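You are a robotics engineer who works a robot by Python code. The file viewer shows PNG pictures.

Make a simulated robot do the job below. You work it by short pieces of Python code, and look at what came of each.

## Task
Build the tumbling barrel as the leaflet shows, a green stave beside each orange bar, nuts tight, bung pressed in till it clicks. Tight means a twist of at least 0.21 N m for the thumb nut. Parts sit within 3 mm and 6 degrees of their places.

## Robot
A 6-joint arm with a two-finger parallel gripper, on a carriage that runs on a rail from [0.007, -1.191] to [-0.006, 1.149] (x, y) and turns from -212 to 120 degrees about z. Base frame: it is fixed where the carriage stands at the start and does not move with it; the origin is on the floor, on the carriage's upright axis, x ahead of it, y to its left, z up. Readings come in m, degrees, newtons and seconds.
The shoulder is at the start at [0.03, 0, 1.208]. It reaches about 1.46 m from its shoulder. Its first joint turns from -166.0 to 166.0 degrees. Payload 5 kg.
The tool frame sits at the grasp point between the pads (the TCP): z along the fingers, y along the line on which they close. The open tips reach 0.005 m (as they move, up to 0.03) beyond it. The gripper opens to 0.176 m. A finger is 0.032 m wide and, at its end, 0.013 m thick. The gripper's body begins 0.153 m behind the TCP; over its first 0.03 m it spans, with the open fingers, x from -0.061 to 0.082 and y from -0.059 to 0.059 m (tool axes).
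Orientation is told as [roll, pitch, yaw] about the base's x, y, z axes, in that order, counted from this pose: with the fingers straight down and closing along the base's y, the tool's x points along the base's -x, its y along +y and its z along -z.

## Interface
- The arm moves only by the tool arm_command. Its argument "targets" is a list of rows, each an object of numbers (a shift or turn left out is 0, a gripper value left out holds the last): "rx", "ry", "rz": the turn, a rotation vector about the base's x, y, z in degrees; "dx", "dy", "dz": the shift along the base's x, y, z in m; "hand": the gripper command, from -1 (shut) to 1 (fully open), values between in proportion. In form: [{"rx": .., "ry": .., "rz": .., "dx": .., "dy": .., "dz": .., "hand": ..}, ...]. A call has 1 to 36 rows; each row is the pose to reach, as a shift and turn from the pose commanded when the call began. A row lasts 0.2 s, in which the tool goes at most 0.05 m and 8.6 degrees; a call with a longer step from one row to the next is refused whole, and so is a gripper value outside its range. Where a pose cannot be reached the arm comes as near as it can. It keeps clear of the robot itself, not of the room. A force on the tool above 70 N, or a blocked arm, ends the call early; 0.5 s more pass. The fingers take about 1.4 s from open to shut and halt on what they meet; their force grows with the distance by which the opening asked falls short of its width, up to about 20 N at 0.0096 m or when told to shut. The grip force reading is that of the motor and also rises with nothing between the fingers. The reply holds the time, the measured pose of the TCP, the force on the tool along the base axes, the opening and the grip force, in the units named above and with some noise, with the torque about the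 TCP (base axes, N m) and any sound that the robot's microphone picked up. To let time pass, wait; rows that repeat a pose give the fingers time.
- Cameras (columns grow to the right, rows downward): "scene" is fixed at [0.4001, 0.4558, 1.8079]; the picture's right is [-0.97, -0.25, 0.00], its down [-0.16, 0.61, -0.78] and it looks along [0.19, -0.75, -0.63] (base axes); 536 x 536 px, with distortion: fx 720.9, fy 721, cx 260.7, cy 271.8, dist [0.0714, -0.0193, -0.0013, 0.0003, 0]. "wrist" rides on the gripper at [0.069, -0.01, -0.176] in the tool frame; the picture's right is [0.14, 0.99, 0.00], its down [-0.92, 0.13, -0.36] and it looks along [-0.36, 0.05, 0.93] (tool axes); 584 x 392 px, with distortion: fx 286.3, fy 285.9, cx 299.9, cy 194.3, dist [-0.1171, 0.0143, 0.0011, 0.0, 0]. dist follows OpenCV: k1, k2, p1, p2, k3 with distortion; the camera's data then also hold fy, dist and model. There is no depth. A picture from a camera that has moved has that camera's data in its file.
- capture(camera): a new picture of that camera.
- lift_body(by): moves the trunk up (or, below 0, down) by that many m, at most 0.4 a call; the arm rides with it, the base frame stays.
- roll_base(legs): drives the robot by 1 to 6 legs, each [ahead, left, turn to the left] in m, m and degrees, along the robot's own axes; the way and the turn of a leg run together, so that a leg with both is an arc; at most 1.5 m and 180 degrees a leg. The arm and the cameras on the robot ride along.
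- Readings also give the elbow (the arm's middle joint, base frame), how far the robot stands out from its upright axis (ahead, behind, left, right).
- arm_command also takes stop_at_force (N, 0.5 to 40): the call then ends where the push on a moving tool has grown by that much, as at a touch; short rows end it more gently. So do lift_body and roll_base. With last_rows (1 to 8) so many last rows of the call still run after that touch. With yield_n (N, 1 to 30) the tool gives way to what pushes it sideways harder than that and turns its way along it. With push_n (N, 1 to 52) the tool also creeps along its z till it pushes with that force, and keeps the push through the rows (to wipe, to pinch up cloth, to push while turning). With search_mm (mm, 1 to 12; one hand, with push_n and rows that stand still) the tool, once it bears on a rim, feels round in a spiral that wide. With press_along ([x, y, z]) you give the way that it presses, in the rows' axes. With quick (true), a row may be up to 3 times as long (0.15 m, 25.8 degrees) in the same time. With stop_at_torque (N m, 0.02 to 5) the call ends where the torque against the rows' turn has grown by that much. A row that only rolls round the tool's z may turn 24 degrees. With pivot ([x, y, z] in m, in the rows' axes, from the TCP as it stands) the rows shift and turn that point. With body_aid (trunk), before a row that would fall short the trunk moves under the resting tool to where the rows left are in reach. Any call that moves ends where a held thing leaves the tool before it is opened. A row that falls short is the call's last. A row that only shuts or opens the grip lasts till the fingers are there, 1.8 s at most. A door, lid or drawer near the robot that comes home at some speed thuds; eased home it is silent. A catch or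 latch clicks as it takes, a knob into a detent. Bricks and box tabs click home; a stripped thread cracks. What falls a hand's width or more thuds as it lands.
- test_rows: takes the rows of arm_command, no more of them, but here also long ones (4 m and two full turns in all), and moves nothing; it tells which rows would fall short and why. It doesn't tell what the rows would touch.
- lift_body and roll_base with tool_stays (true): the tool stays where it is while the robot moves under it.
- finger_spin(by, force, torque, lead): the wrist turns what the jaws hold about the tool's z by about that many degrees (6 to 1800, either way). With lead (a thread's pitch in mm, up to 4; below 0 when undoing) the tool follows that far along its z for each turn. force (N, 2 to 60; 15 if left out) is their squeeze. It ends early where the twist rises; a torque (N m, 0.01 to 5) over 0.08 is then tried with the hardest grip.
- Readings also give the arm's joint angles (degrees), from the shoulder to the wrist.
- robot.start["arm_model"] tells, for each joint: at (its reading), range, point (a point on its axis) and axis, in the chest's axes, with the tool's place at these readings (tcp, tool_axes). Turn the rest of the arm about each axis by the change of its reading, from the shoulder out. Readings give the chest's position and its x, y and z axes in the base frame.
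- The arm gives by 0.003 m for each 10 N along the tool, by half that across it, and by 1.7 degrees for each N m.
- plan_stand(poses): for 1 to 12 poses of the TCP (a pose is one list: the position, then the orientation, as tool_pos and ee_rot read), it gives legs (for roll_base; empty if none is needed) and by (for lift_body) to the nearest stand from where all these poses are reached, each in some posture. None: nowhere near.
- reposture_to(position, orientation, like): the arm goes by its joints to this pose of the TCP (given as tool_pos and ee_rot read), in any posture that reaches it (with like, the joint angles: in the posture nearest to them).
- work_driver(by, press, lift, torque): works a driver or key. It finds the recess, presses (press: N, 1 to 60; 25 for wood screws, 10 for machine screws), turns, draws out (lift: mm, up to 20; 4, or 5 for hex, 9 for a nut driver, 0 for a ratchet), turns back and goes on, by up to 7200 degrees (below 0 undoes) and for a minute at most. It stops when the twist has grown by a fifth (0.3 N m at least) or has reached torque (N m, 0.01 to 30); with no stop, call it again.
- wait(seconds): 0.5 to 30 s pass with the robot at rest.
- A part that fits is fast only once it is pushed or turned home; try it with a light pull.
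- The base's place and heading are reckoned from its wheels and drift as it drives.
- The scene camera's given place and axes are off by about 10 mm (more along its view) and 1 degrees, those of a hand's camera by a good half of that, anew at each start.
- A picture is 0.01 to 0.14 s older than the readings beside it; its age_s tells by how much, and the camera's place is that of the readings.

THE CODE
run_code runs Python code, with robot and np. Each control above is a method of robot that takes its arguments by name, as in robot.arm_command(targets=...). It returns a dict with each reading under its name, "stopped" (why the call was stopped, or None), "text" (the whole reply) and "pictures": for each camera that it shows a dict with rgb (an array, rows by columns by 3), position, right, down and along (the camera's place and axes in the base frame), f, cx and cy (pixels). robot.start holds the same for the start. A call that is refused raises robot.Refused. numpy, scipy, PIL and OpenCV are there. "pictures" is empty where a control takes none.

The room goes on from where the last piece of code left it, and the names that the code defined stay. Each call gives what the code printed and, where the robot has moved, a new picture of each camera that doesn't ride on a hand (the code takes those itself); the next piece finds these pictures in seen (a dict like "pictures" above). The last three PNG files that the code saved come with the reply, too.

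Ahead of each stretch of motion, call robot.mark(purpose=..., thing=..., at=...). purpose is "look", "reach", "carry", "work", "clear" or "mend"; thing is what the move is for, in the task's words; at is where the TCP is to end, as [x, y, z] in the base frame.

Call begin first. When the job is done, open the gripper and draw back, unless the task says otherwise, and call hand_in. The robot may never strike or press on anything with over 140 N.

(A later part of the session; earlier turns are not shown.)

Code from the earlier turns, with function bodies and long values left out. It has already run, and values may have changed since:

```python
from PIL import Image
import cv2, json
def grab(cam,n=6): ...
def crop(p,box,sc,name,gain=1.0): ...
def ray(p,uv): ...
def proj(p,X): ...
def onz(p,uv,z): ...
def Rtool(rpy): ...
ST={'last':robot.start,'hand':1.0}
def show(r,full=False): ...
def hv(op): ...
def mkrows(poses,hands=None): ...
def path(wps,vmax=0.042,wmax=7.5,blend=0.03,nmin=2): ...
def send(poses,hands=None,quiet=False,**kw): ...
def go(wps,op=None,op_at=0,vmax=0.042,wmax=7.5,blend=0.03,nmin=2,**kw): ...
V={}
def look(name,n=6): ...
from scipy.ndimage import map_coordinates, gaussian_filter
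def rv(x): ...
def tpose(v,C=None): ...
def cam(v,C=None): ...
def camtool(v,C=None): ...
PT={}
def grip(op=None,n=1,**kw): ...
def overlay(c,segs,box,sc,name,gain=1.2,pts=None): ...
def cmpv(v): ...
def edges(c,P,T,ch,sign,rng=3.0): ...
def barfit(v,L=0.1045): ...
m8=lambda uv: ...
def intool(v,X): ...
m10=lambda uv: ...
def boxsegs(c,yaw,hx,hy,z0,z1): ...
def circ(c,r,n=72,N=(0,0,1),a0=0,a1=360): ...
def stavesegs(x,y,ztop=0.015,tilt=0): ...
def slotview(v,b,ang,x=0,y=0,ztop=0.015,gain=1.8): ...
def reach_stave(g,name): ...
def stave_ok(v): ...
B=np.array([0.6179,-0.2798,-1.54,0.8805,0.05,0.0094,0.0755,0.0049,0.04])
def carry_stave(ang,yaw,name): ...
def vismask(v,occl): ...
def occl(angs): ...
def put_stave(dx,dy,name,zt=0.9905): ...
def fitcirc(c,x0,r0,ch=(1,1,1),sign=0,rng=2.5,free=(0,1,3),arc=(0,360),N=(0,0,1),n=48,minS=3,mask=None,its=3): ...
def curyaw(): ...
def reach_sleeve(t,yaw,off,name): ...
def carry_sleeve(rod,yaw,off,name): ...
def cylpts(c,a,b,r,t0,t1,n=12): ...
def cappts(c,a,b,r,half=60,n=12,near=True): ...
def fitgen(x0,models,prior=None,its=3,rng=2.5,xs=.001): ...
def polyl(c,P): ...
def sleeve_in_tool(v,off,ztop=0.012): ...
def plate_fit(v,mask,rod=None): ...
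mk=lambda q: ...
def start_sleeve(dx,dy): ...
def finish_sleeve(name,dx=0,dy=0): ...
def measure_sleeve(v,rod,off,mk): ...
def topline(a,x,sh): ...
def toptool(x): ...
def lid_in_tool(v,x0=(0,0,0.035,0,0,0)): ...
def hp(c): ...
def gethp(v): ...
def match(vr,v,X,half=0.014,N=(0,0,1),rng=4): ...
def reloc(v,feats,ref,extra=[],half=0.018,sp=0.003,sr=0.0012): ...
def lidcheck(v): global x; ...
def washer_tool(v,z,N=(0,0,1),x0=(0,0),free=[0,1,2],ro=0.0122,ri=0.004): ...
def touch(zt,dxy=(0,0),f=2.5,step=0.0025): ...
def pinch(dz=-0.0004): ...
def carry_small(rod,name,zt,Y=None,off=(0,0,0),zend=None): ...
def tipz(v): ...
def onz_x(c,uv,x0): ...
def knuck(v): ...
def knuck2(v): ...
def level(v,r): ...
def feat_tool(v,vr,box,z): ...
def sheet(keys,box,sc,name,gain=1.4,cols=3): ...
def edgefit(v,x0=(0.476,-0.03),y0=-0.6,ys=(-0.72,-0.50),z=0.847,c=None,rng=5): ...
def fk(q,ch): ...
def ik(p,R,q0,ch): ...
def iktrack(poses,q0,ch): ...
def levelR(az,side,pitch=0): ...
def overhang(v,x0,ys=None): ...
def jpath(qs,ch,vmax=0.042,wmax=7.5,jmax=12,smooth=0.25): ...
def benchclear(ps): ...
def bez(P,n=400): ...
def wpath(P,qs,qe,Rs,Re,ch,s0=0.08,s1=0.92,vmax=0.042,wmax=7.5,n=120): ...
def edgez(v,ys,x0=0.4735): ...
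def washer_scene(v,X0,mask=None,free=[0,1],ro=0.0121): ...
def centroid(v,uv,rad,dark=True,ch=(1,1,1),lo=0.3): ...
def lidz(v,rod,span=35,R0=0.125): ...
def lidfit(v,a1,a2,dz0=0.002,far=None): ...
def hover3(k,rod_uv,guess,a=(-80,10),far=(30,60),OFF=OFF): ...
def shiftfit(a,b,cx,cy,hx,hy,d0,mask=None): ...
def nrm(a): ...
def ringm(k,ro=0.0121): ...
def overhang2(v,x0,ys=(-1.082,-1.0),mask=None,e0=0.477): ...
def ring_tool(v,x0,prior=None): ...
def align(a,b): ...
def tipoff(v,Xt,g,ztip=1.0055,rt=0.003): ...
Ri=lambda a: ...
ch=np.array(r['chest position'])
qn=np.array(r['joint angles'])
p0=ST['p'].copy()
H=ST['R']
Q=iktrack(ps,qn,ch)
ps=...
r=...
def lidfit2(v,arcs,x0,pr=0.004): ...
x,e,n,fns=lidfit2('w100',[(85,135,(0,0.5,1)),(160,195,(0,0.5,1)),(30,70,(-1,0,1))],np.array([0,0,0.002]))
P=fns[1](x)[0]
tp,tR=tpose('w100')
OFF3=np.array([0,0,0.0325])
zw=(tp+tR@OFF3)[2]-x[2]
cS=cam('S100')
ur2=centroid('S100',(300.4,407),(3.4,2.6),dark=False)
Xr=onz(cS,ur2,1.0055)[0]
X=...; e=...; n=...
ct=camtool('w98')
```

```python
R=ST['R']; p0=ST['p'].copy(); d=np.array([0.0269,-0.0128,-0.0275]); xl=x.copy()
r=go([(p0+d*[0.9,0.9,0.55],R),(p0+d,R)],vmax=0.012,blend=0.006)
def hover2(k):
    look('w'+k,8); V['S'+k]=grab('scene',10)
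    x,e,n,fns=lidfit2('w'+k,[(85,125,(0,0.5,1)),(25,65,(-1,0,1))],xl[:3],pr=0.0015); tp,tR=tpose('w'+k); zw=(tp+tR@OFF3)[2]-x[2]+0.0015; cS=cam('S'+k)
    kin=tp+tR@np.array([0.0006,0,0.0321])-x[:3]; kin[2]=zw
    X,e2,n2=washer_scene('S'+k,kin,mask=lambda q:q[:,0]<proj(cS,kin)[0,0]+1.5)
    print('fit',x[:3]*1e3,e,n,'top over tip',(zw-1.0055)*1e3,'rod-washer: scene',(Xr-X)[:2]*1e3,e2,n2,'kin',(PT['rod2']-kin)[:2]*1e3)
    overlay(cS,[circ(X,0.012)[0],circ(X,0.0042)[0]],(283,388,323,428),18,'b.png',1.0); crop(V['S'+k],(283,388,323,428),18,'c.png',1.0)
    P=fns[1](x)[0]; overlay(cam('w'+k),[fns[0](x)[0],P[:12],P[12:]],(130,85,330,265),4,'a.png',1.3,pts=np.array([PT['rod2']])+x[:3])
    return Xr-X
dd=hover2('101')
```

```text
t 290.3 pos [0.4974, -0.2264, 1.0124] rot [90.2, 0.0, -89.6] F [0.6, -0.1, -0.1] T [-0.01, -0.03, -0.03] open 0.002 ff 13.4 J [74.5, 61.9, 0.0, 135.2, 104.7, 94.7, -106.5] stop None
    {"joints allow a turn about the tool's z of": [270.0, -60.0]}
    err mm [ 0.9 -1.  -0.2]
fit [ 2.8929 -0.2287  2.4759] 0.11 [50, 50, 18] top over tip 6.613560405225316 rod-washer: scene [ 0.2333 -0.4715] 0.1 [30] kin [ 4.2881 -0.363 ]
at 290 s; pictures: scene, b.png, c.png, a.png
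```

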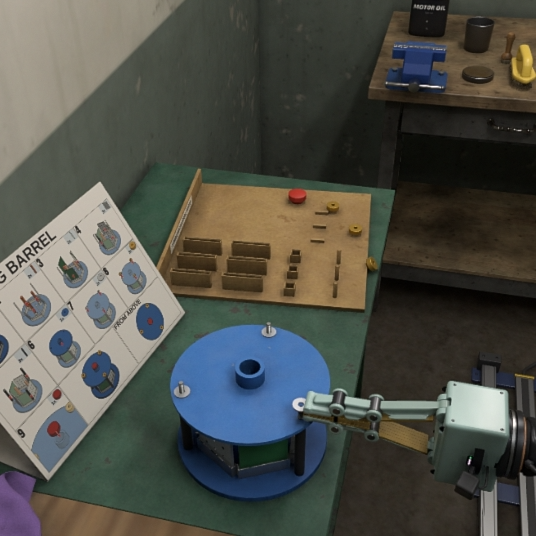

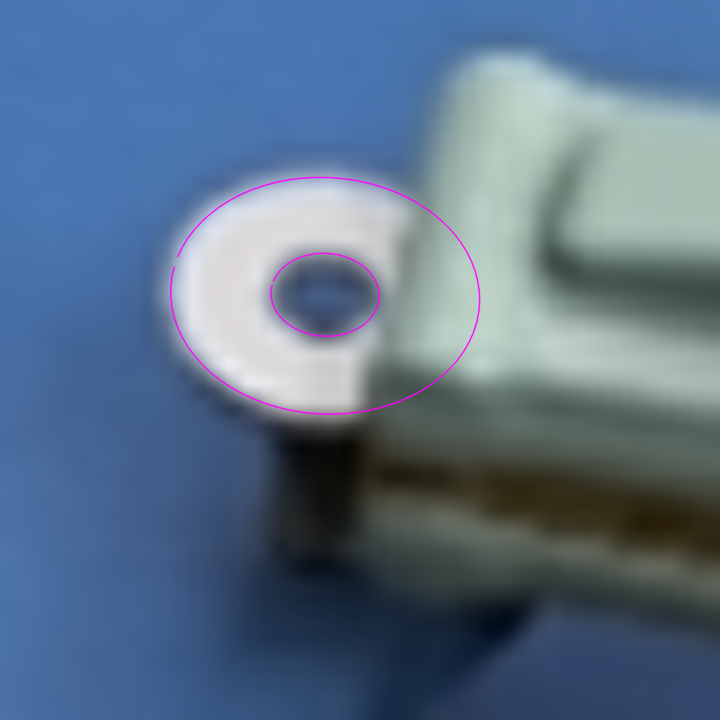

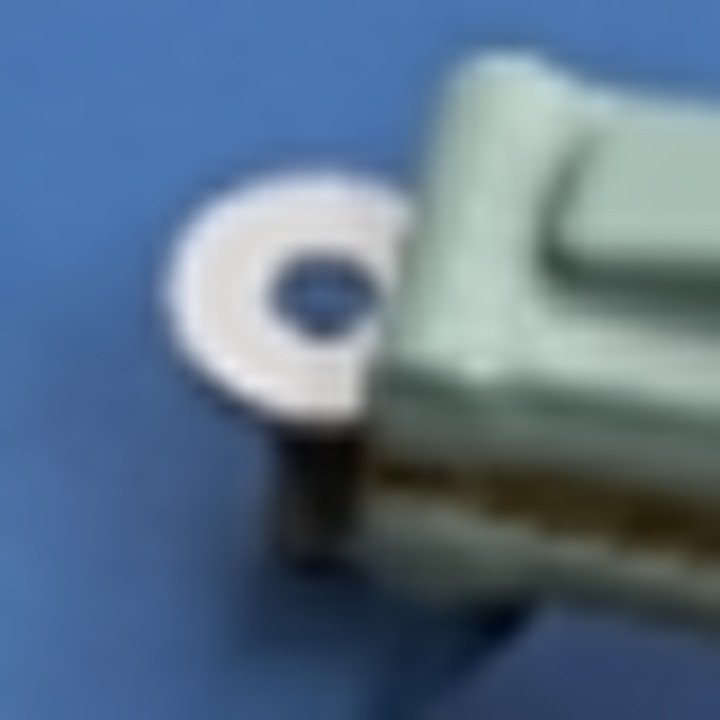

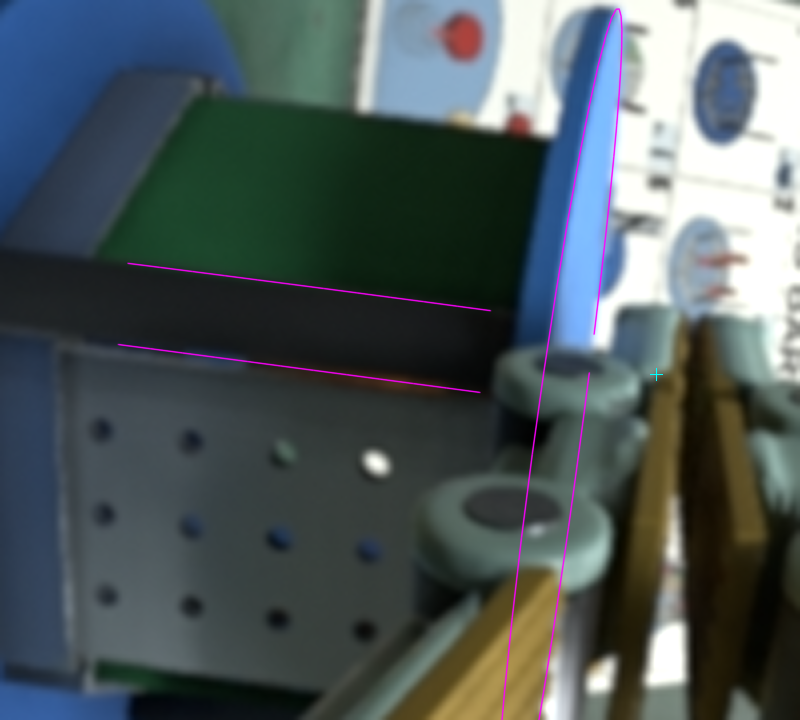

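```python
R=ST['R']; p0=ST['p'].copy()
zs=[0.002,0.0035,0.0045,0.0055,0.0065,0.0078,0.0092,0.0105,0.0115]
r=send([(p0+[0.0002,0,-z],R) for z in zs],stop_at_force=2.5); dd=hover2('102')
```

```text
t 291.8 pos [0.4985, -0.2243, 1.0085] rot [90.0, 0.0, -89.6] F [-0.4, 0.3, 0.1] T [0.01, -0.05, 0.0] open 0.002 ff 13.4 J [74.4, 62.2, 0.0, 135.2, 104.9, 94.7, -106.8] stop stopped in row 5: the force on the tool changed by as much as was asked; the commanded pose now lies on the row's line, as far along as the tool got
    {"joints allow a turn about the tool's z of": [270.0, -60.0], 'stopped in row 5': "the force on the tool changed by as much as was asked; the commanded pose now lies on the row's line, as far along as the tool got"}
    err mm [0. 0. 0.]
fit [ 4.0001 -0.3741  2.7989] 0.14 [50, 50, 17] top over tip 2.453296774632241 rod-washer: scene [-0.5128 -1.4332] 0.11 [32] kin [ 3.6205 -1.4079]
at 292 s; pictures: scene, b.png, c.png, a.png
```

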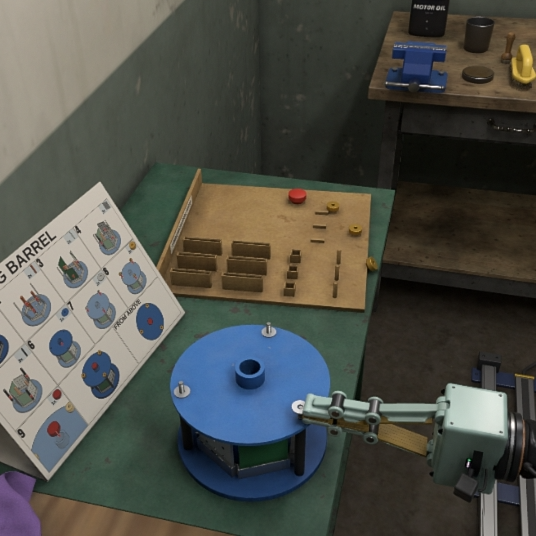

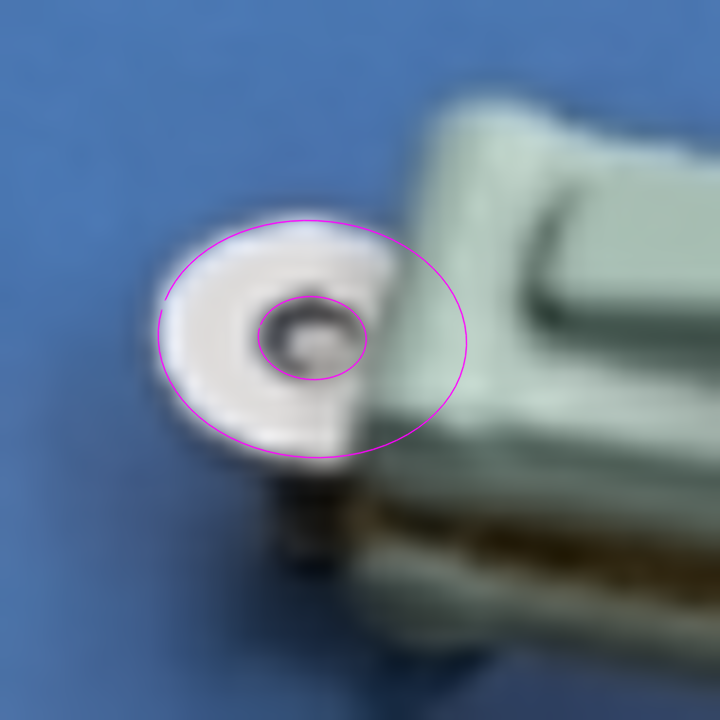

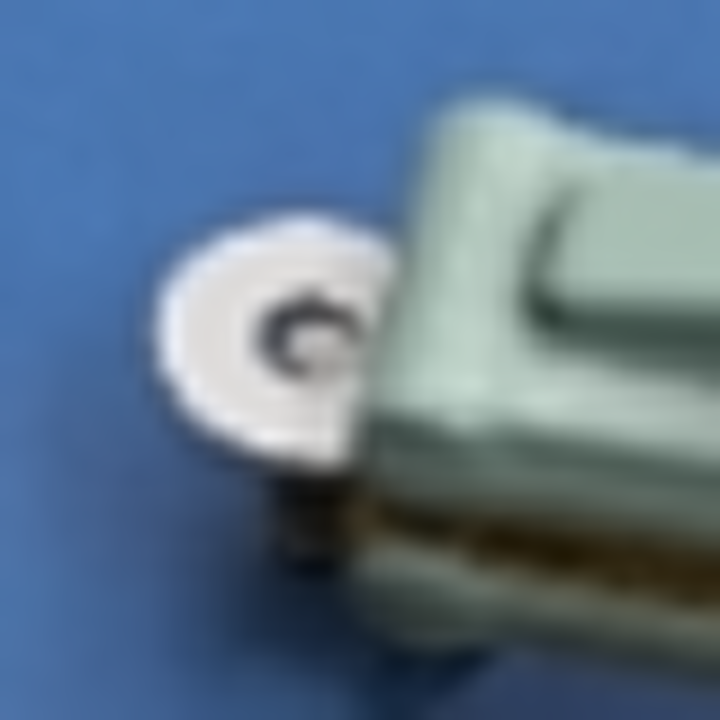

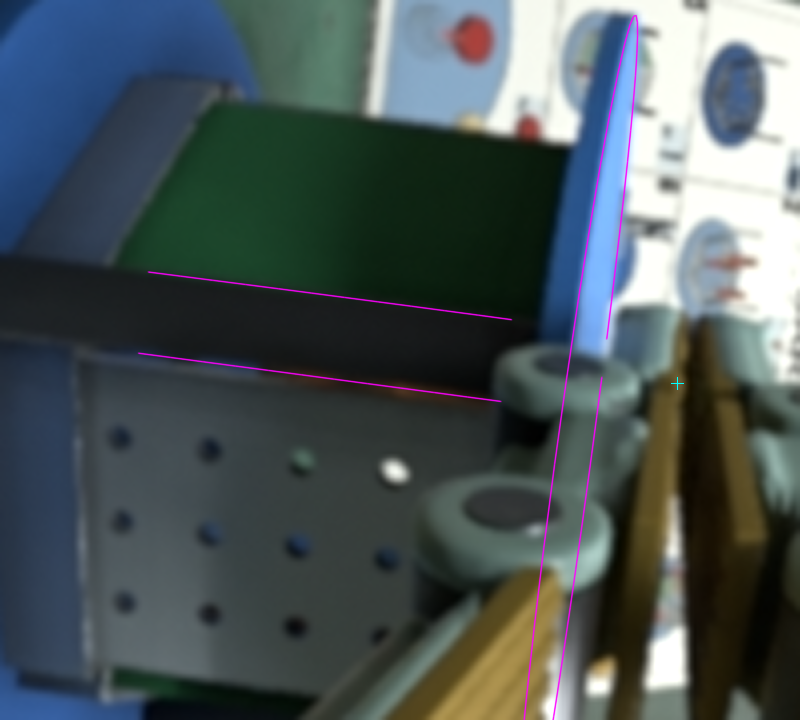

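```python
R=ST['R']; p0=ST['p'].copy()
r=send([(p0+[-0.0002,-0.0004,0.0004],R),(p0+[-0.0006,-0.0012,0.0005],R)]); dd=hover2('103')+[0,0.0003,0]
if np.hypot(*dd[:2])<0.0007:
    p0=ST['p'].copy(); r=send([(p0+[0,0,-0.001*(i+1)],R) for i in range(7)],stop_at_force=3); dd=hover2('104')
```

```text
t 292.4 pos [0.4976, -0.2264, 1.0096] rot [90.1, 0.0, -89.6] F [-0.9, 0.7, 0.8] T [0.0, 0.03, 0.02] open 0.002 ff 14.0 J [74.5, 62.1, 0.0, 135.0, 104.7, 94.5, -106.5] stop None
    {"joints allow a turn about the tool's z of": [270.0, -60.0]}
    err mm [-0.3 -0.9  0.6]
fit [-0.0595  1.6573  6.1858] 0.69 [23, 0, 18] top over tip -1.3634128889408181 rod-washer: scene [-0.7562  4.3354] 0.1 [28] kin [0.8668 1.8155]
at 292 s; pictures: scene, b.png, c.png, a.png
```

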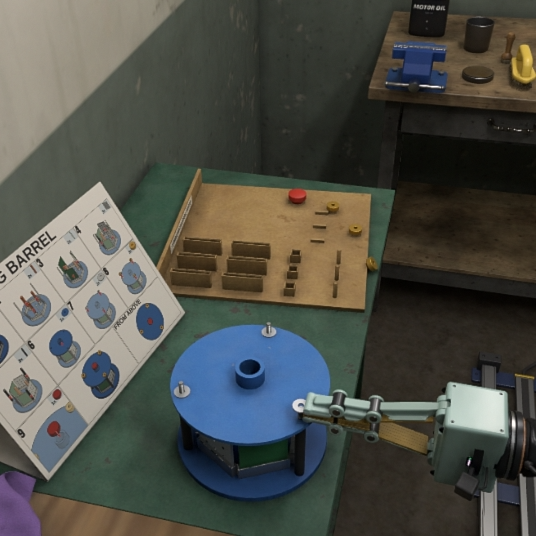

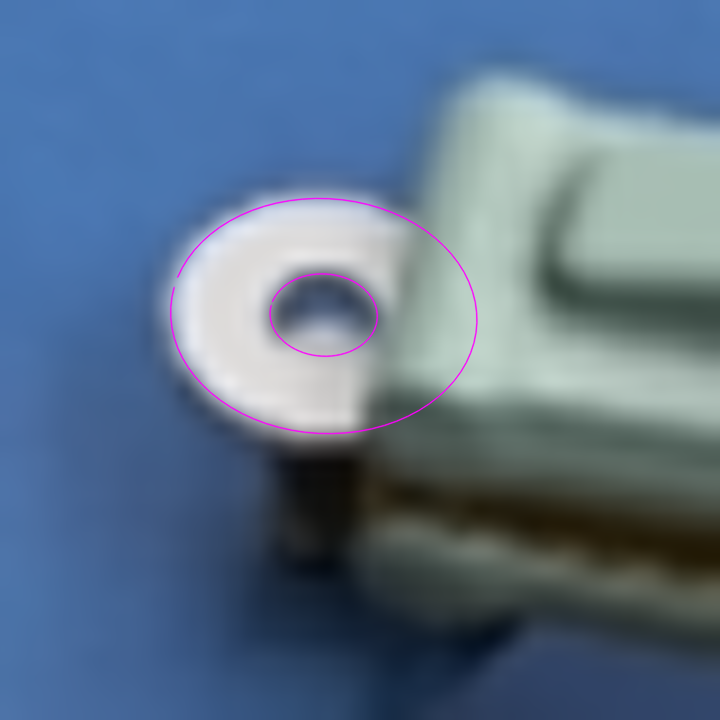

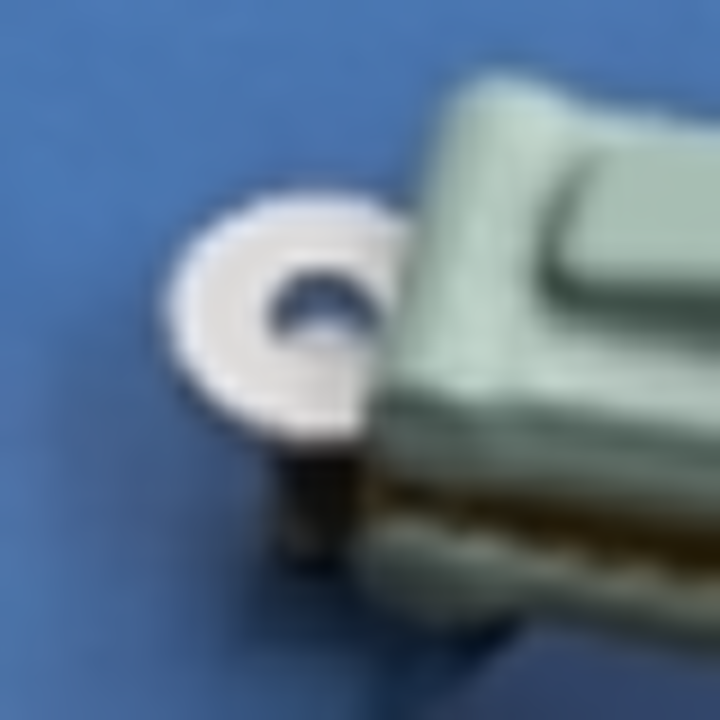

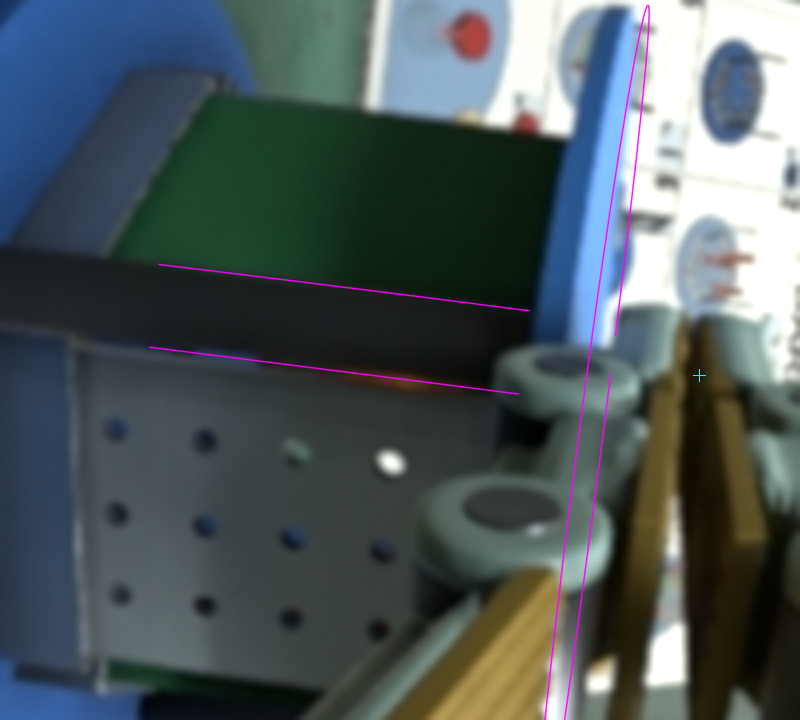

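```python
def dmove(a,b,g=(0,0)):
    cS=cam('S'+a); Wp=np.array([0.529,-0.225,1.008]); Js=np.array([proj(cS,Wp+np.eye(3)[i]*1e-3)[0]-proj(cS,Wp)[0] for i in range(3)]).T
    cw=cam('w'+a); d0=ray(cw,np.array([218.,208.]))[0]; F=np.array(cw['position'])+d0*(0.548-cw['position'][0])/d0[0]; Jw=-np.array([proj(cw,F+np.eye(3)[i]*1e-3)[0]-proj(cw,F)[0] for i in range(3)]).T
    g3=np.array(V['w'+b]['tp'])-np.array(V['w'+a]['tp']); g3*=1e3
    ds,e1=shiftfit('S'+a,'S'+b,312,403,8,8,Js@g3); dw,e2=shiftfit('w'+a,'w'+b,215,212,20,18,Jw@g3)
    m,res,_,_=np.linalg.lstsq(np.vstack([Js,Jw]),np.r_[ds,dw],rcond=None); print(ds,dw,e1,e2,'move mm',m,res); return m
m=dmove('102','103'); m2=dmove('101','102')
print('offset now',np.array([-0.55,-1.1])-m[:2])
```

```text
[ 0.7538 -1.3731] [-1.0171 -2.1295] 1.3366488739224565 0.5986152752235654 move mm [-0.6891 -1.6059  1.1585] [0.0046]
[-0.8457  2.569 ] [4.5036 1.9103] 1.4853551270992398 0.7895668746559039 move mm [ 0.867  0.911 -4.322] [0.0286]
offset now [0.1391 0.5059]
at 292 s; pictures: none, as the robot has not moved
```

```python
p0=ST['p'].copy(); r=send([(p0+[0,0,-0.001*(i+1)],R) for i in range(7)],stop_at_force=3)
look('w104',8); V['S104']=grab('scene',10); m=dmove('102','104'); crop(V['S104'],(283,388,323,428),18,'c.png',1.0)
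```

```text
t 294.2 pos [0.4969, -0.2279, 1.0056] rot [90.1, 0.1, -89.6] F [-1.7, 0.6, 0.1] T [0.01, 0.03, 0.05] open 0.002 ff 14.0 J [74.6, 62.6, 0.0, 134.9, 104.7, 94.6, -106.9] stop stopped in row 7: the force on the tool changed by as much as was asked; the commanded pose now lies on the row's line, as far along as the tool got
    {"joints allow a turn about the tool's z of": [280.0, -60.0], 'stopped in row 7': "the force on the tool changed by as much as was asked; the commanded pose now lies on the row's line, as far along as the tool got"}
    err mm [0. 0. 0.]
[0.8976 1.4095] [ 4.9465 -1.148 ] 1.4627350710416351 0.5834833449906185 move mm [-1.0884 -1.2191 -4.041 ] [0.0002]
at 294 s; pictures: scene, c.png
```

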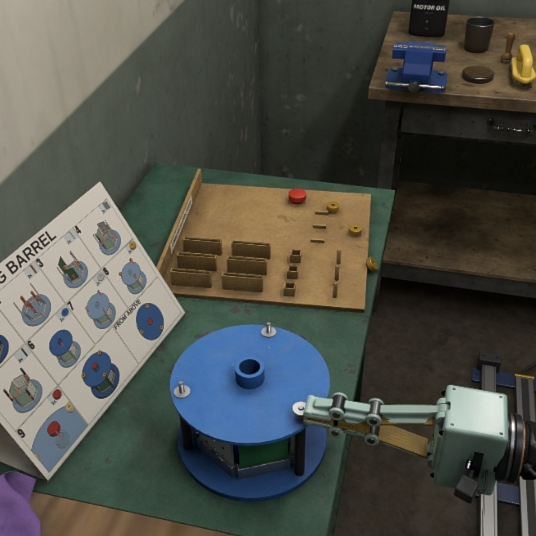

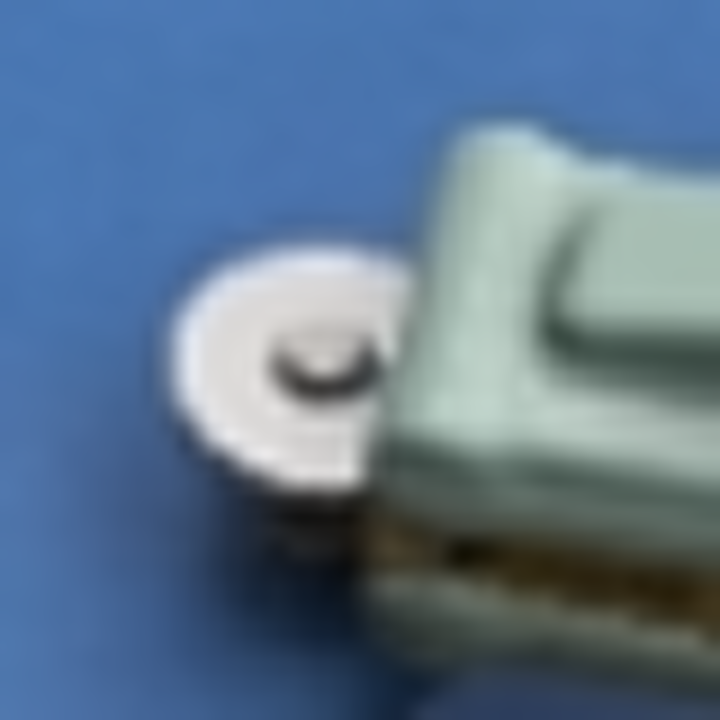

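```python
R=ST['R']; p0=ST['p'].copy(); ez=R[:,2]
robot.mark(purpose='clear',thing='washer',at=(p0-ez*0.04+[0,0,0.01]).tolist())
r=send([(p0+[0,0,0.0002],R),(p0+[0,0,0.0005]-ez*0.001,R),(p0+[0,0,0.0005]-ez*0.003,R),(p0+[0,0,0.0005]-ez*0.007,R),(p0+[0,0,0.002]-ez*0.018,R),(p0+[0,0,0.010]-ez*0.04,R)],[hv(0.0055)]*6)
look('w105',8); V['S105']=grab('scene',10); crop(V['S105'],(160,310,340,450),6,'b.png',1.1); crop(V['w105'],(0,0,584,392),2,'a.png',1.2)
```

```text
t 295.9 pos [0.4564, -0.2243, 1.0142] rot [89.9, 0.1, -89.8] F [-0.1, 0.3, -0.4] T [0.0, -0.04, 0.03] open 0.0051 ff 0.0 J [79.2, 61.8, 0.0, 136.5, 100.5, 93.4, -107.9] stop None
    {"joints allow a turn about the tool's z of": [280.0, -60.0]}
    err mm [-0.5  3.6 -1.4]
at 296 s; pictures: scene, b.png, a.png
```

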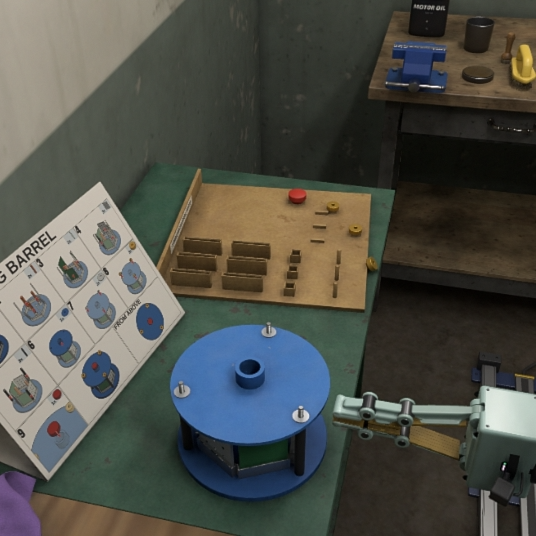

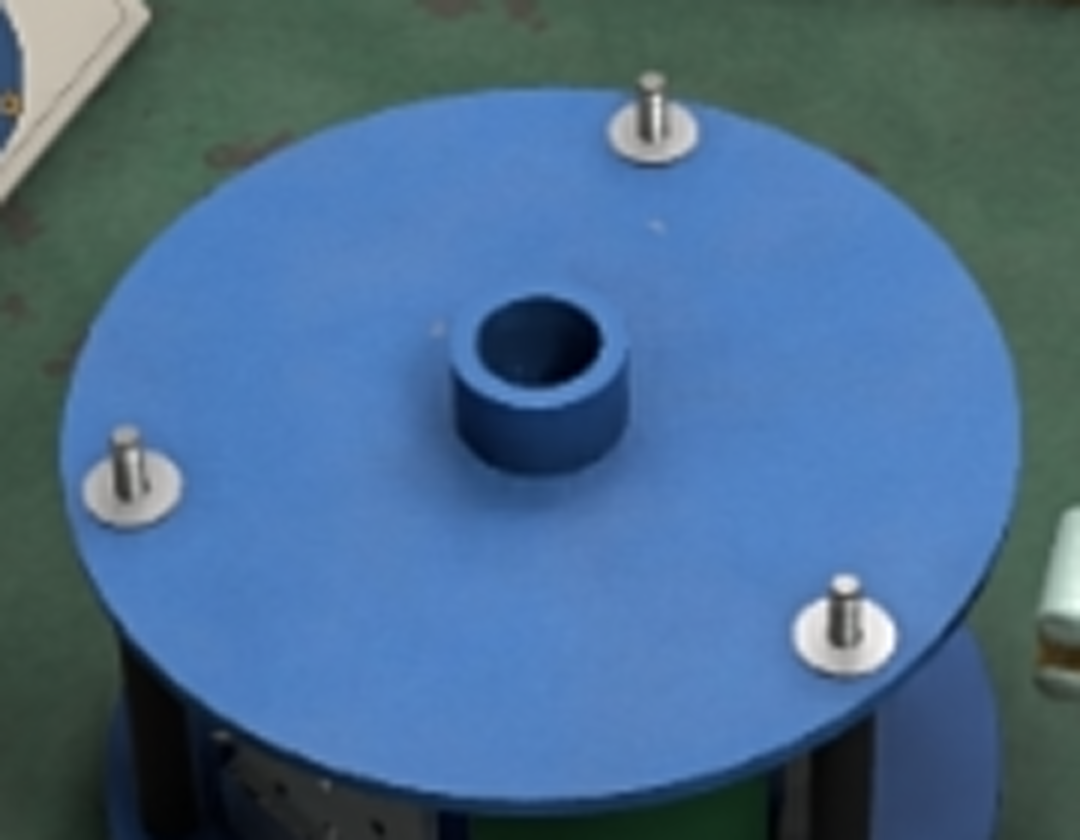

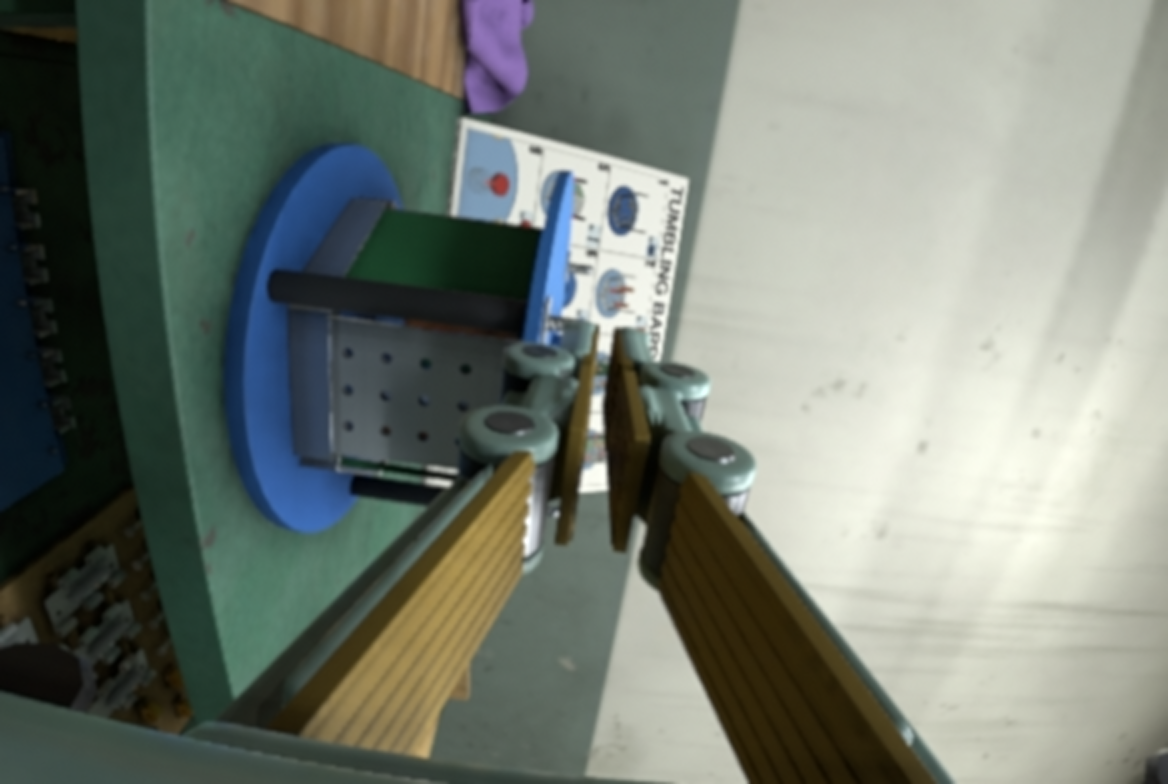

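```python
NC=np.array([0.485,-0.765,0.862]); ims=[]; ks=[]
for k in V:
    if not k.startswith('w'): continue
    c=cam(k); d=NC-np.array(c['position']); L=np.linalg.norm(d)
    if d@np.array(c['along'])<0.5*L or L>0.62: continue
    u=proj(c,NC)[0]
    if 15<u[0]<569 and 12<u[1]<370: print(k,np.round(u),round(L,3),np.round(d/L,2)); ks.append(k)
def views(X,ks,name,half=0.028,fn=None,cols=4,gain=1.25,px=400):
    ims=[]
    for k in ks:
        c=cam(k); u=proj(c,X)[0]; h=half*c['f']/np.linalg.norm(X-np.array(c['position'])); sc=px/(2*h)
        M=np.array([[sc,0,px/2-u[0]*sc],[0,sc,px/2-u[1]*sc]]); im=np.ascontiguousarray(np.clip(cv2.warpAffine(c['f32']*gain,M,(px,px),flags=cv2.INTER_CUBIC),0,255).astype(np.uint8))
        if fn:
            for P in fn(c): cv2.polylines(im,[np.round((proj(c,P)*sc+M[:,2])*16).astype(np.int32)],False,(255,0,255),1,cv2.LINE_AA,4)
        cv2.putText(im,k,(5,20),0,0.7,(255,255,255),2); ims.append(im)
    while len(ims)%cols: ims.append(np.zeros_like(ims[0]))
    Image.fromarray(np.vstack([np.hstack(ims[i:i+cols]) for i in range(0,len(ims),cols)])).save(name)
views(NC,ks[:16],'a.png'); views(NC,ks[16:]+['S0','S105'],'b.png')
```

```text
w0 [252. 189.] 0.511 [ 0.36 -0.12 -0.92]
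w12 [ 17. 206.] 0.565 [-0.05 -0.8  -0.6 ]
w23 [378.  44.] 0.315 [-0.23 -0.15 -0.96]
w25 [339.  58.] 0.308 [-0.14 -0.03 -0.99]
w27 [296.  86.] 0.3 [ 0.01 -0.01 -1.  ]
w33 [247. 296.] 0.535 [-0.1  -0.67 -0.74]
w88 [310.  15.] 0.232 [-0.19  0.1  -0.98]
at 296 s; pictures: a.png, b.png
```

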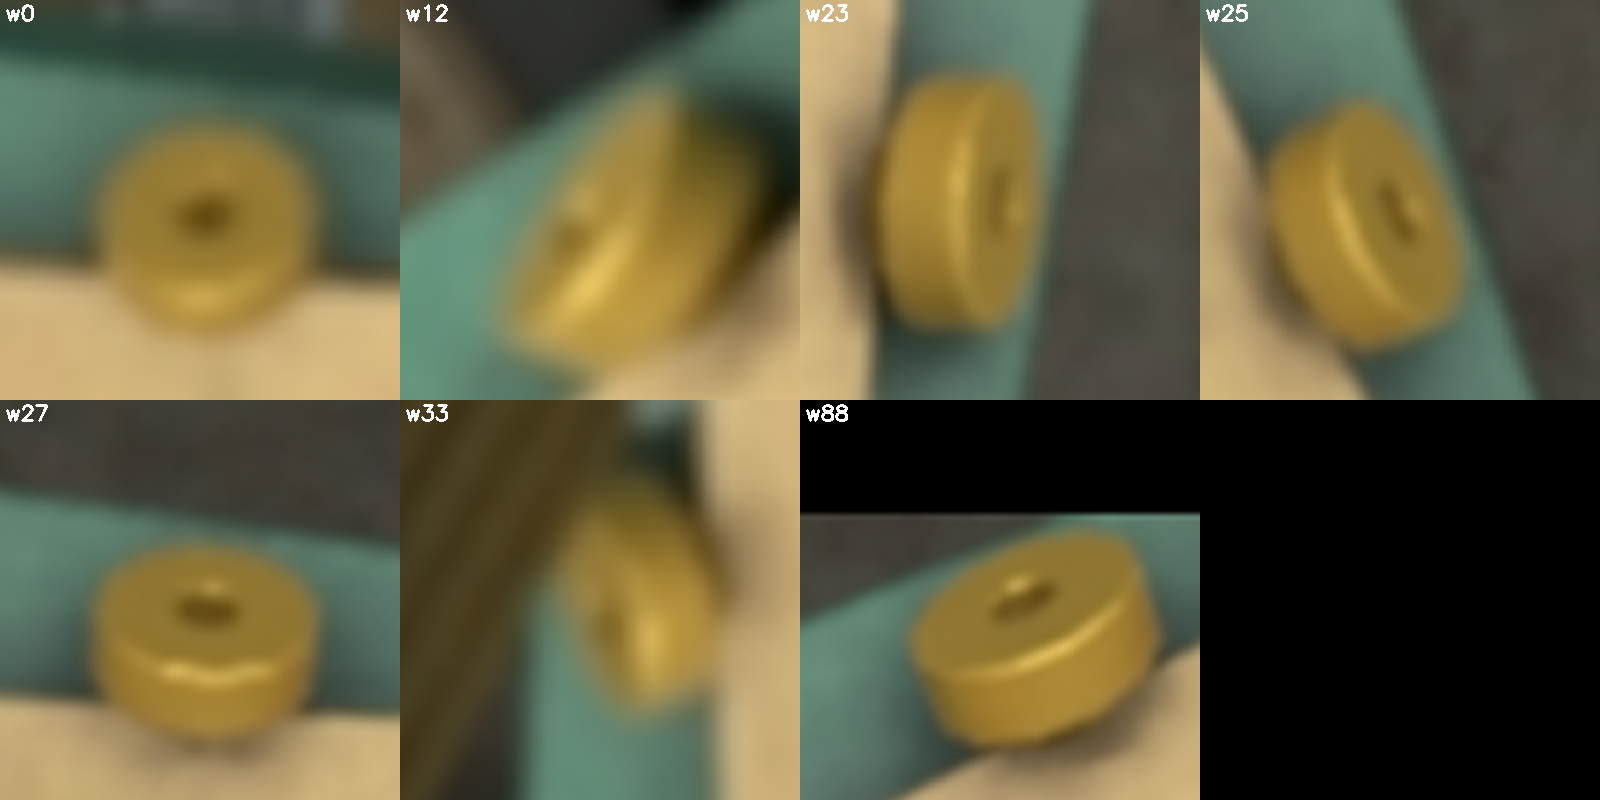

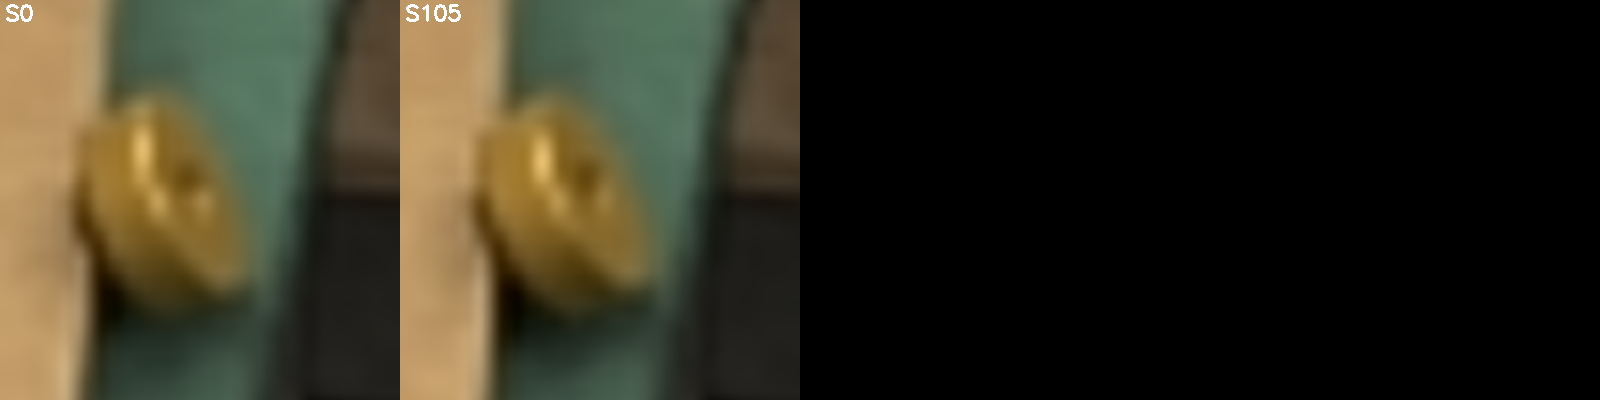

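```python
def axv(a): return np.array([np.sin(a[0])*np.cos(a[1]),np.sin(a[0])*np.sin(a[1]),np.cos(a[0])])
def nutsil(c,C,N,r,h,n=20):
    N=N/np.linalg.norm(N); d=np.array(c['position'])-(C-N*h/2); dn=d@N; e1=d-dn*N; L=np.linalg.norm(e1); e1/=L; e2=np.cross(N,e1)
    s=1 if dn>0 else -1; a=np.linspace(-80,80,n)*np.pi/180; far=C if s>0 else C-N*h; near=C-N*h if s>0 else C
    P1=far+r*(-np.cos(a)[:,None]*e1+np.sin(a)[:,None]*e2); T1=np.sin(a)[:,None]*e1+np.cos(a)[:,None]*e2
    P2=near+r*(np.cos(a)[:,None]*e1+np.sin(a)[:,None]*e2); T2=-np.sin(a)[:,None]*e1+np.cos(a)[:,None]*e2
    t=np.linspace(0.25,0.75,3)[:,None]; P3=np.vstack([C-N*h*t+r*e2,C-N*h*t-r*e2]); T3=np.tile(N,(6,1))
    return np.vstack([P1,P2,P3]),np.vstack([T1,T2,T3])
BR=(0.6,0.2,-1.2)
def nutfit(ks,x0,prior=None,rng=3):
    ms=[(cam(k),(lambda k_:(lambda x:nutsil(cam(k_),x[:3],axv(x[3:5]),x[5],x[6])))(k),BR,0,6) for k in ks]
    return fitgen(np.array(x0),ms,prior=prior,rng=rng,its=5,xs=[.001]*3+[.05]*2+[.001]*2)
def nutdraw(x): return lambda c:[circ(x[:3],x[5],36,axv(x[3:5]),a1=370)[0],circ(x[:3]-axv(x[3:5])*x[6],x[5],36,axv(x[3:5]),a1=370)[0],circ(x[:3],0.0035,18,axv(x[3:5]),a1=380)[0]]
ks=['w0','w23','w25','w27','w88','S105','w33']
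xC,e,n=nutfit(ks[:6],[0.4835,-0.765,0.8645,np.radians(58),np.radians(186),0.015,0.010]); print(xC[:3],np.degrees(xC[3:5]),xC[5:],e,n)
views(NC,ks+['w12'],'a.png',fn=nutdraw(xC))
N=axv(xC[3:5]); print('lowest',(xC[:3]-N*xC[6])[2]-xC[5]*np.sin(xC[3]))
```

```text
[ 0.4865 -0.7635  0.8635] [ 51.3414 183.0376] [0.0143 0.0091] 0.35 [46, 45, 46, 46, 44, 45]
lowest 0.846657389882066
at 296 s; pictures: a.png
```

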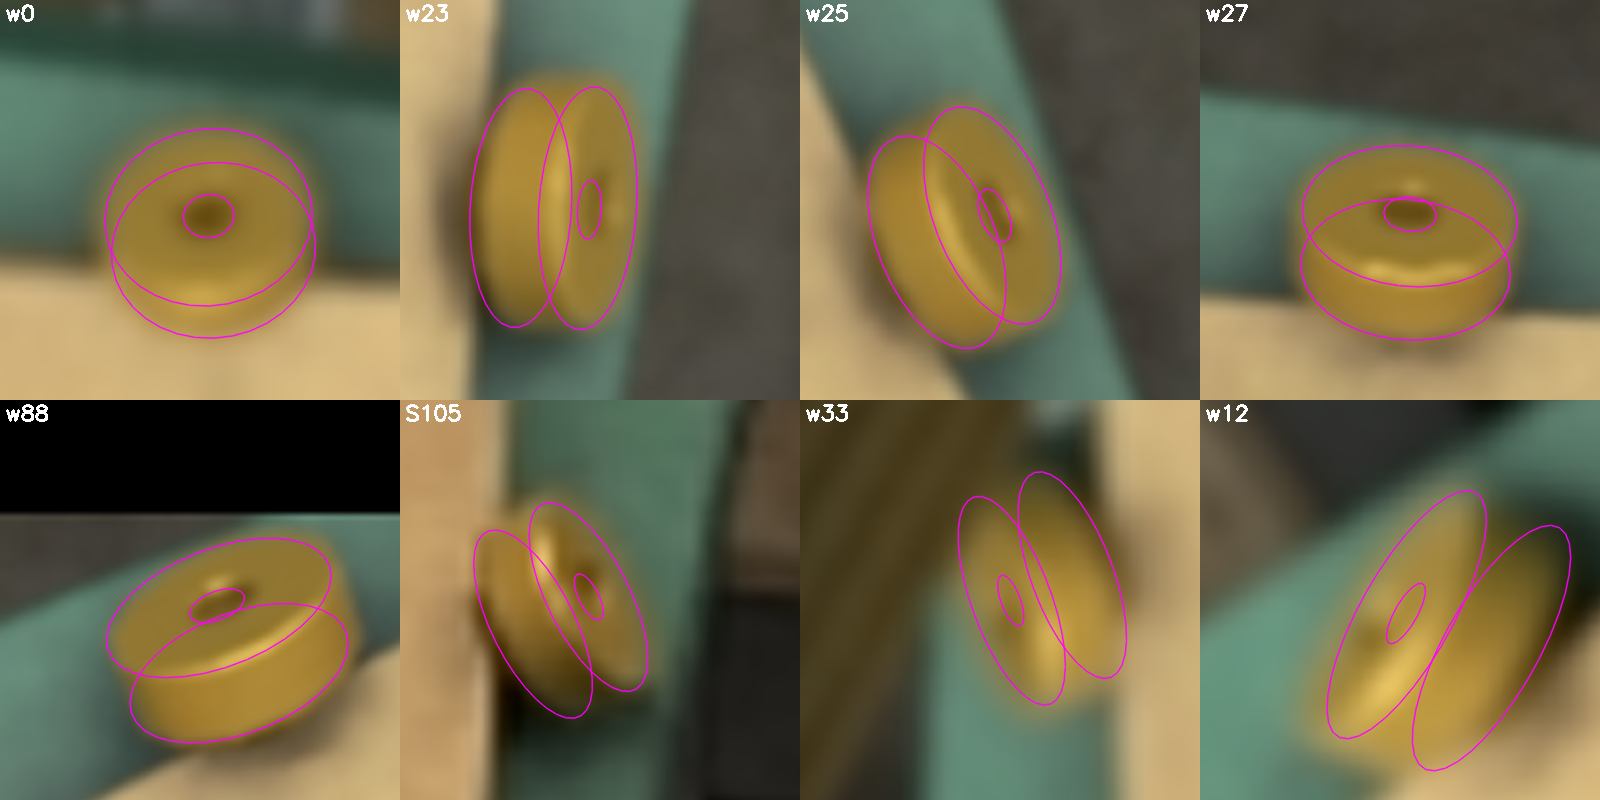

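```python
GEO=dict(R=0.1205,co=0.0219,ci=0.0155,cz=1.010,cxy=np.array(B[:2]))
def barrelfit(v,x0=(0,0,0.002),draw=None,prot=0.002,pt=0.004,collar=True,mask=None):
    c=cam(v); tp,tR=tpose(v); im=c['f32']; Bc=np.array([B[0],B[1],0.985]); x0=np.array(x0,float)
    T=lambda x,P:(P-tp)@rv(x[3:]).T+tp+x[:3]
    def col(uv): return np.stack([map_coordinates(im[...,k],[uv[:,1],uv[:,0]],order=1,mode='nearest') for k in range(3)],1)
    blue=lambda a:(a[:,2]>1.45*a[:,0])&(a[:,2]>1.2*a[:,1])&(a[:,2]>60)
    x=np.r_[x0,0,0,0]
    for rng in (5,2):
        def ring(C,r,n,inner,outer,dr=0.004):
            P,Tn=circ(C,r,n); rad=(P-C)/r; ui=proj(c,T(x,P-rad*dr)); uo=proj(c,T(x,P+rad*dr)); u=proj(c,T(x,P)); front=((T(x,P)-np.array(c['position']))@np.array(c['along']))>0.05
            ok=front&(u[:,0]>6)&(u[:,0]<577)&(u[:,1]>6)&(u[:,1]<345)&inner(col(ui))&outer(col(uo))
            if mask is not None: ok&=mask(P)
            return P,Tn,ok
        P1,T1,ok=ring(Bc,GEO['R'],160,blue,lambda a:np.ones(len(a),bool),0.005)
        u=proj(c,T(x,P1)); ok&=~((np.abs(u[:,0]-300)<55+(u[:,1]-160)*0.8)&(u[:,1]>152)); P1,T1=P1[ok],T1[ok]
        ms=[(c,lambda y:(T(y,P1),T1),(-0.6,0,1),0,8)]
        if collar:
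            P2,T2,ok=ring(np.r_[GEO['cxy'],GEO['cz']],GEO['ci'],40,lambda a:a[:,2]>0,blue,0.003); u=proj(c,T(x,P2)); ok&=~((np.abs(u[:,0]-300)<55+(u[:,1]-160)*0.8)&(u[:,1]>152)); P2,T2=P2[ok],T2[ok]
            if len(P2)>5: ms.append((c,lambda y:(T(y,P2),T2),(0,0.5,1),0,8))
        x,e,n=fitgen(x,ms,prior=lambda y:np.r_[(y[:3]-x0)/pt,y[3:]/prot]*0.5,rng=rng,its=3)
    if draw: overlay(c,[T(x,circ(Bc,GEO['R'],120,a1=363)[0]),T(x,circ(np.r_[GEO['cxy'],GEO['cz']],GEO['ci'],40,a1=369)[0])],(0,0,584,392),2,draw,1.1,pts=T(x,np.array([PT[k] for k in ('rod1','rod2','rod3')])))
    return (lambda P:T(x,np.array(P,float))),x,e,n
for v in ('w92','w93','w95'):
    Tf,x,e,n=barrelfit(v,draw='a.png'); c=cam(v); print(v,np.round(x[:3]*1e3,2),np.round(np.degrees(x[3:]),2),e,n)
    for k in ('rod1','rod3'):
        Xp=Tf(PT[k]); u=proj(c,Xp)[0]; g=centroid(v,u,(3.4,3.4),dark=False); print('   ',k,np.round(u,1),np.round(g,1),np.round((onz(c,g,Xp[2])[0]-Xp)*1e3,2))
```

```text
w92 [-1.78  1.88 -0.74] [ 0.03 -0.11 -0.  ] 0.09 [88, 40]
    rod1 [300.1 180.9] [299.9 182. ] [ 0.75 -0.5   0.  ]
    rod3 [ 82.3 141.2] [ 81.2 141.6] [-0.1  -1.01  0.  ]
w93 [-2.13  1.46 -0.1 ] [ 0.07 -0.03 -0.  ] 0.1 [86, 40]
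    rod1 [299.8 182.1] [299.5 182.8] [ 0.37 -0.34  0.  ]
    rod3 [ 77.4 141.4] [ 76.4 142. ] [ 0.12 -0.95  0.  ]
w95 [-1.27  1.    1.01] [ 0.02  0.07 -0.  ] 0.1 [83, 40]
    rod1 [301.5 181.1] [301.6 181.7] [ 0.5  -0.07  0.  ]
    rod3 [ 70.6 138.4] [ 69.6 139.2] [ 0.31 -0.96  0.  ]
at 296 s; pictures: a.png
```

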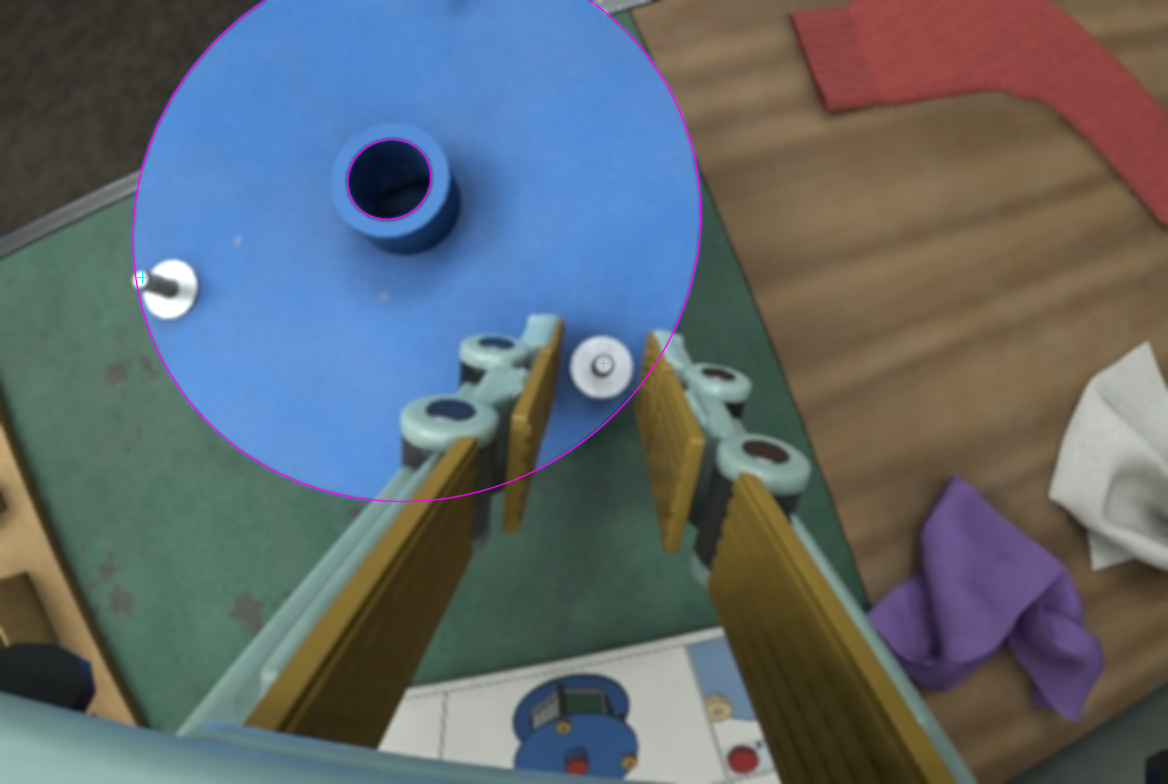

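```python
NCt=np.array([0.4858,-0.7637,0.8641]); NN=axv(np.radians([51.3,183.5]))
robot.mark(purpose='reach',thing='thumb nut',at=(NCt+NN*0.025).tolist())
H=ST['R']; r=robot.roll_base(legs=[[0,-0.53,0]]); show(r); ST['last']=r; print(r['robot x, y, heading'])
ST['p']=np.array(r['tool_pos']); ST['R']=Rtool(r['ee_rot'])
ch=np.array(r['chest position']); qn=np.array(r['joint angles']); p0=ST['p'].copy()
def axR(N,sgn):
    z=-N; up=np.array([0,0,1.])-z*z[2]; up/=np.linalg.norm(up); x=sgn*up; return np.c_[x,np.cross(z,x),z]
pre=NCt+NN*(0.0305+0.018)
for sgn in (1,-1):
    RC=axR(NN,sgn); ps=path([(pre+NN*0.04+[0,0,0.01],RC),(pre,RC)],blend=0.02); Q=iktrack(ps,qn,ch); print(sgn,len(ps),np.round(Q[-1]),np.round(Q.min(0)),np.round(Q.max(0)),benchclear(ps),robot.test_rows(targets=mkrows(ps))['text'])
```

```text
t 299.3 pos [0.4607, -0.7734, 1.0154] rot [90.0, -0.1, -89.5] F [0.2, -0.9, 0.1] T [-0.02, 0.01, 0.01] open 0.0051 ff 0.1 J [79.2, 61.8, 0.0, 136.3, 100.2, 93.4, -107.8] stop None
[0.0029, -0.2981, -0.1]
1 16 [ 72.  52.   0. 137. 111.  54. -11.] [  72.   48.    0.  137.  101.   53. -106.] [ 79.  62.   0. 144. 115.  93.  -8.] [106. 103. 100.  94.  86.  79.  72.  67.  63.  60.  58.  58.  57.  52.  24.   9.] every row is in reach
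-1 16 [  72.   52.    0.  137.  111.   54. -191.] [  72.   48.    0.  133.   92.   53. -191.] [  80.   61.    0.  139.  111.   92. -110.] [106. 102.  99.  94.  86.  79.  73.  67.  63.  60.  57.  56.  55.  52.  25.   9.] would fall short: row 13, 14, 15, 16 (row 13: joint 6 at its end (1 is at the shoulder); short by 0.004 m and 4.0 degrees; another posture of the arm reaches the last pose; with body_aid the robot looks for a place from which the rows are in reach)
at 299 s; pictures: scene
```

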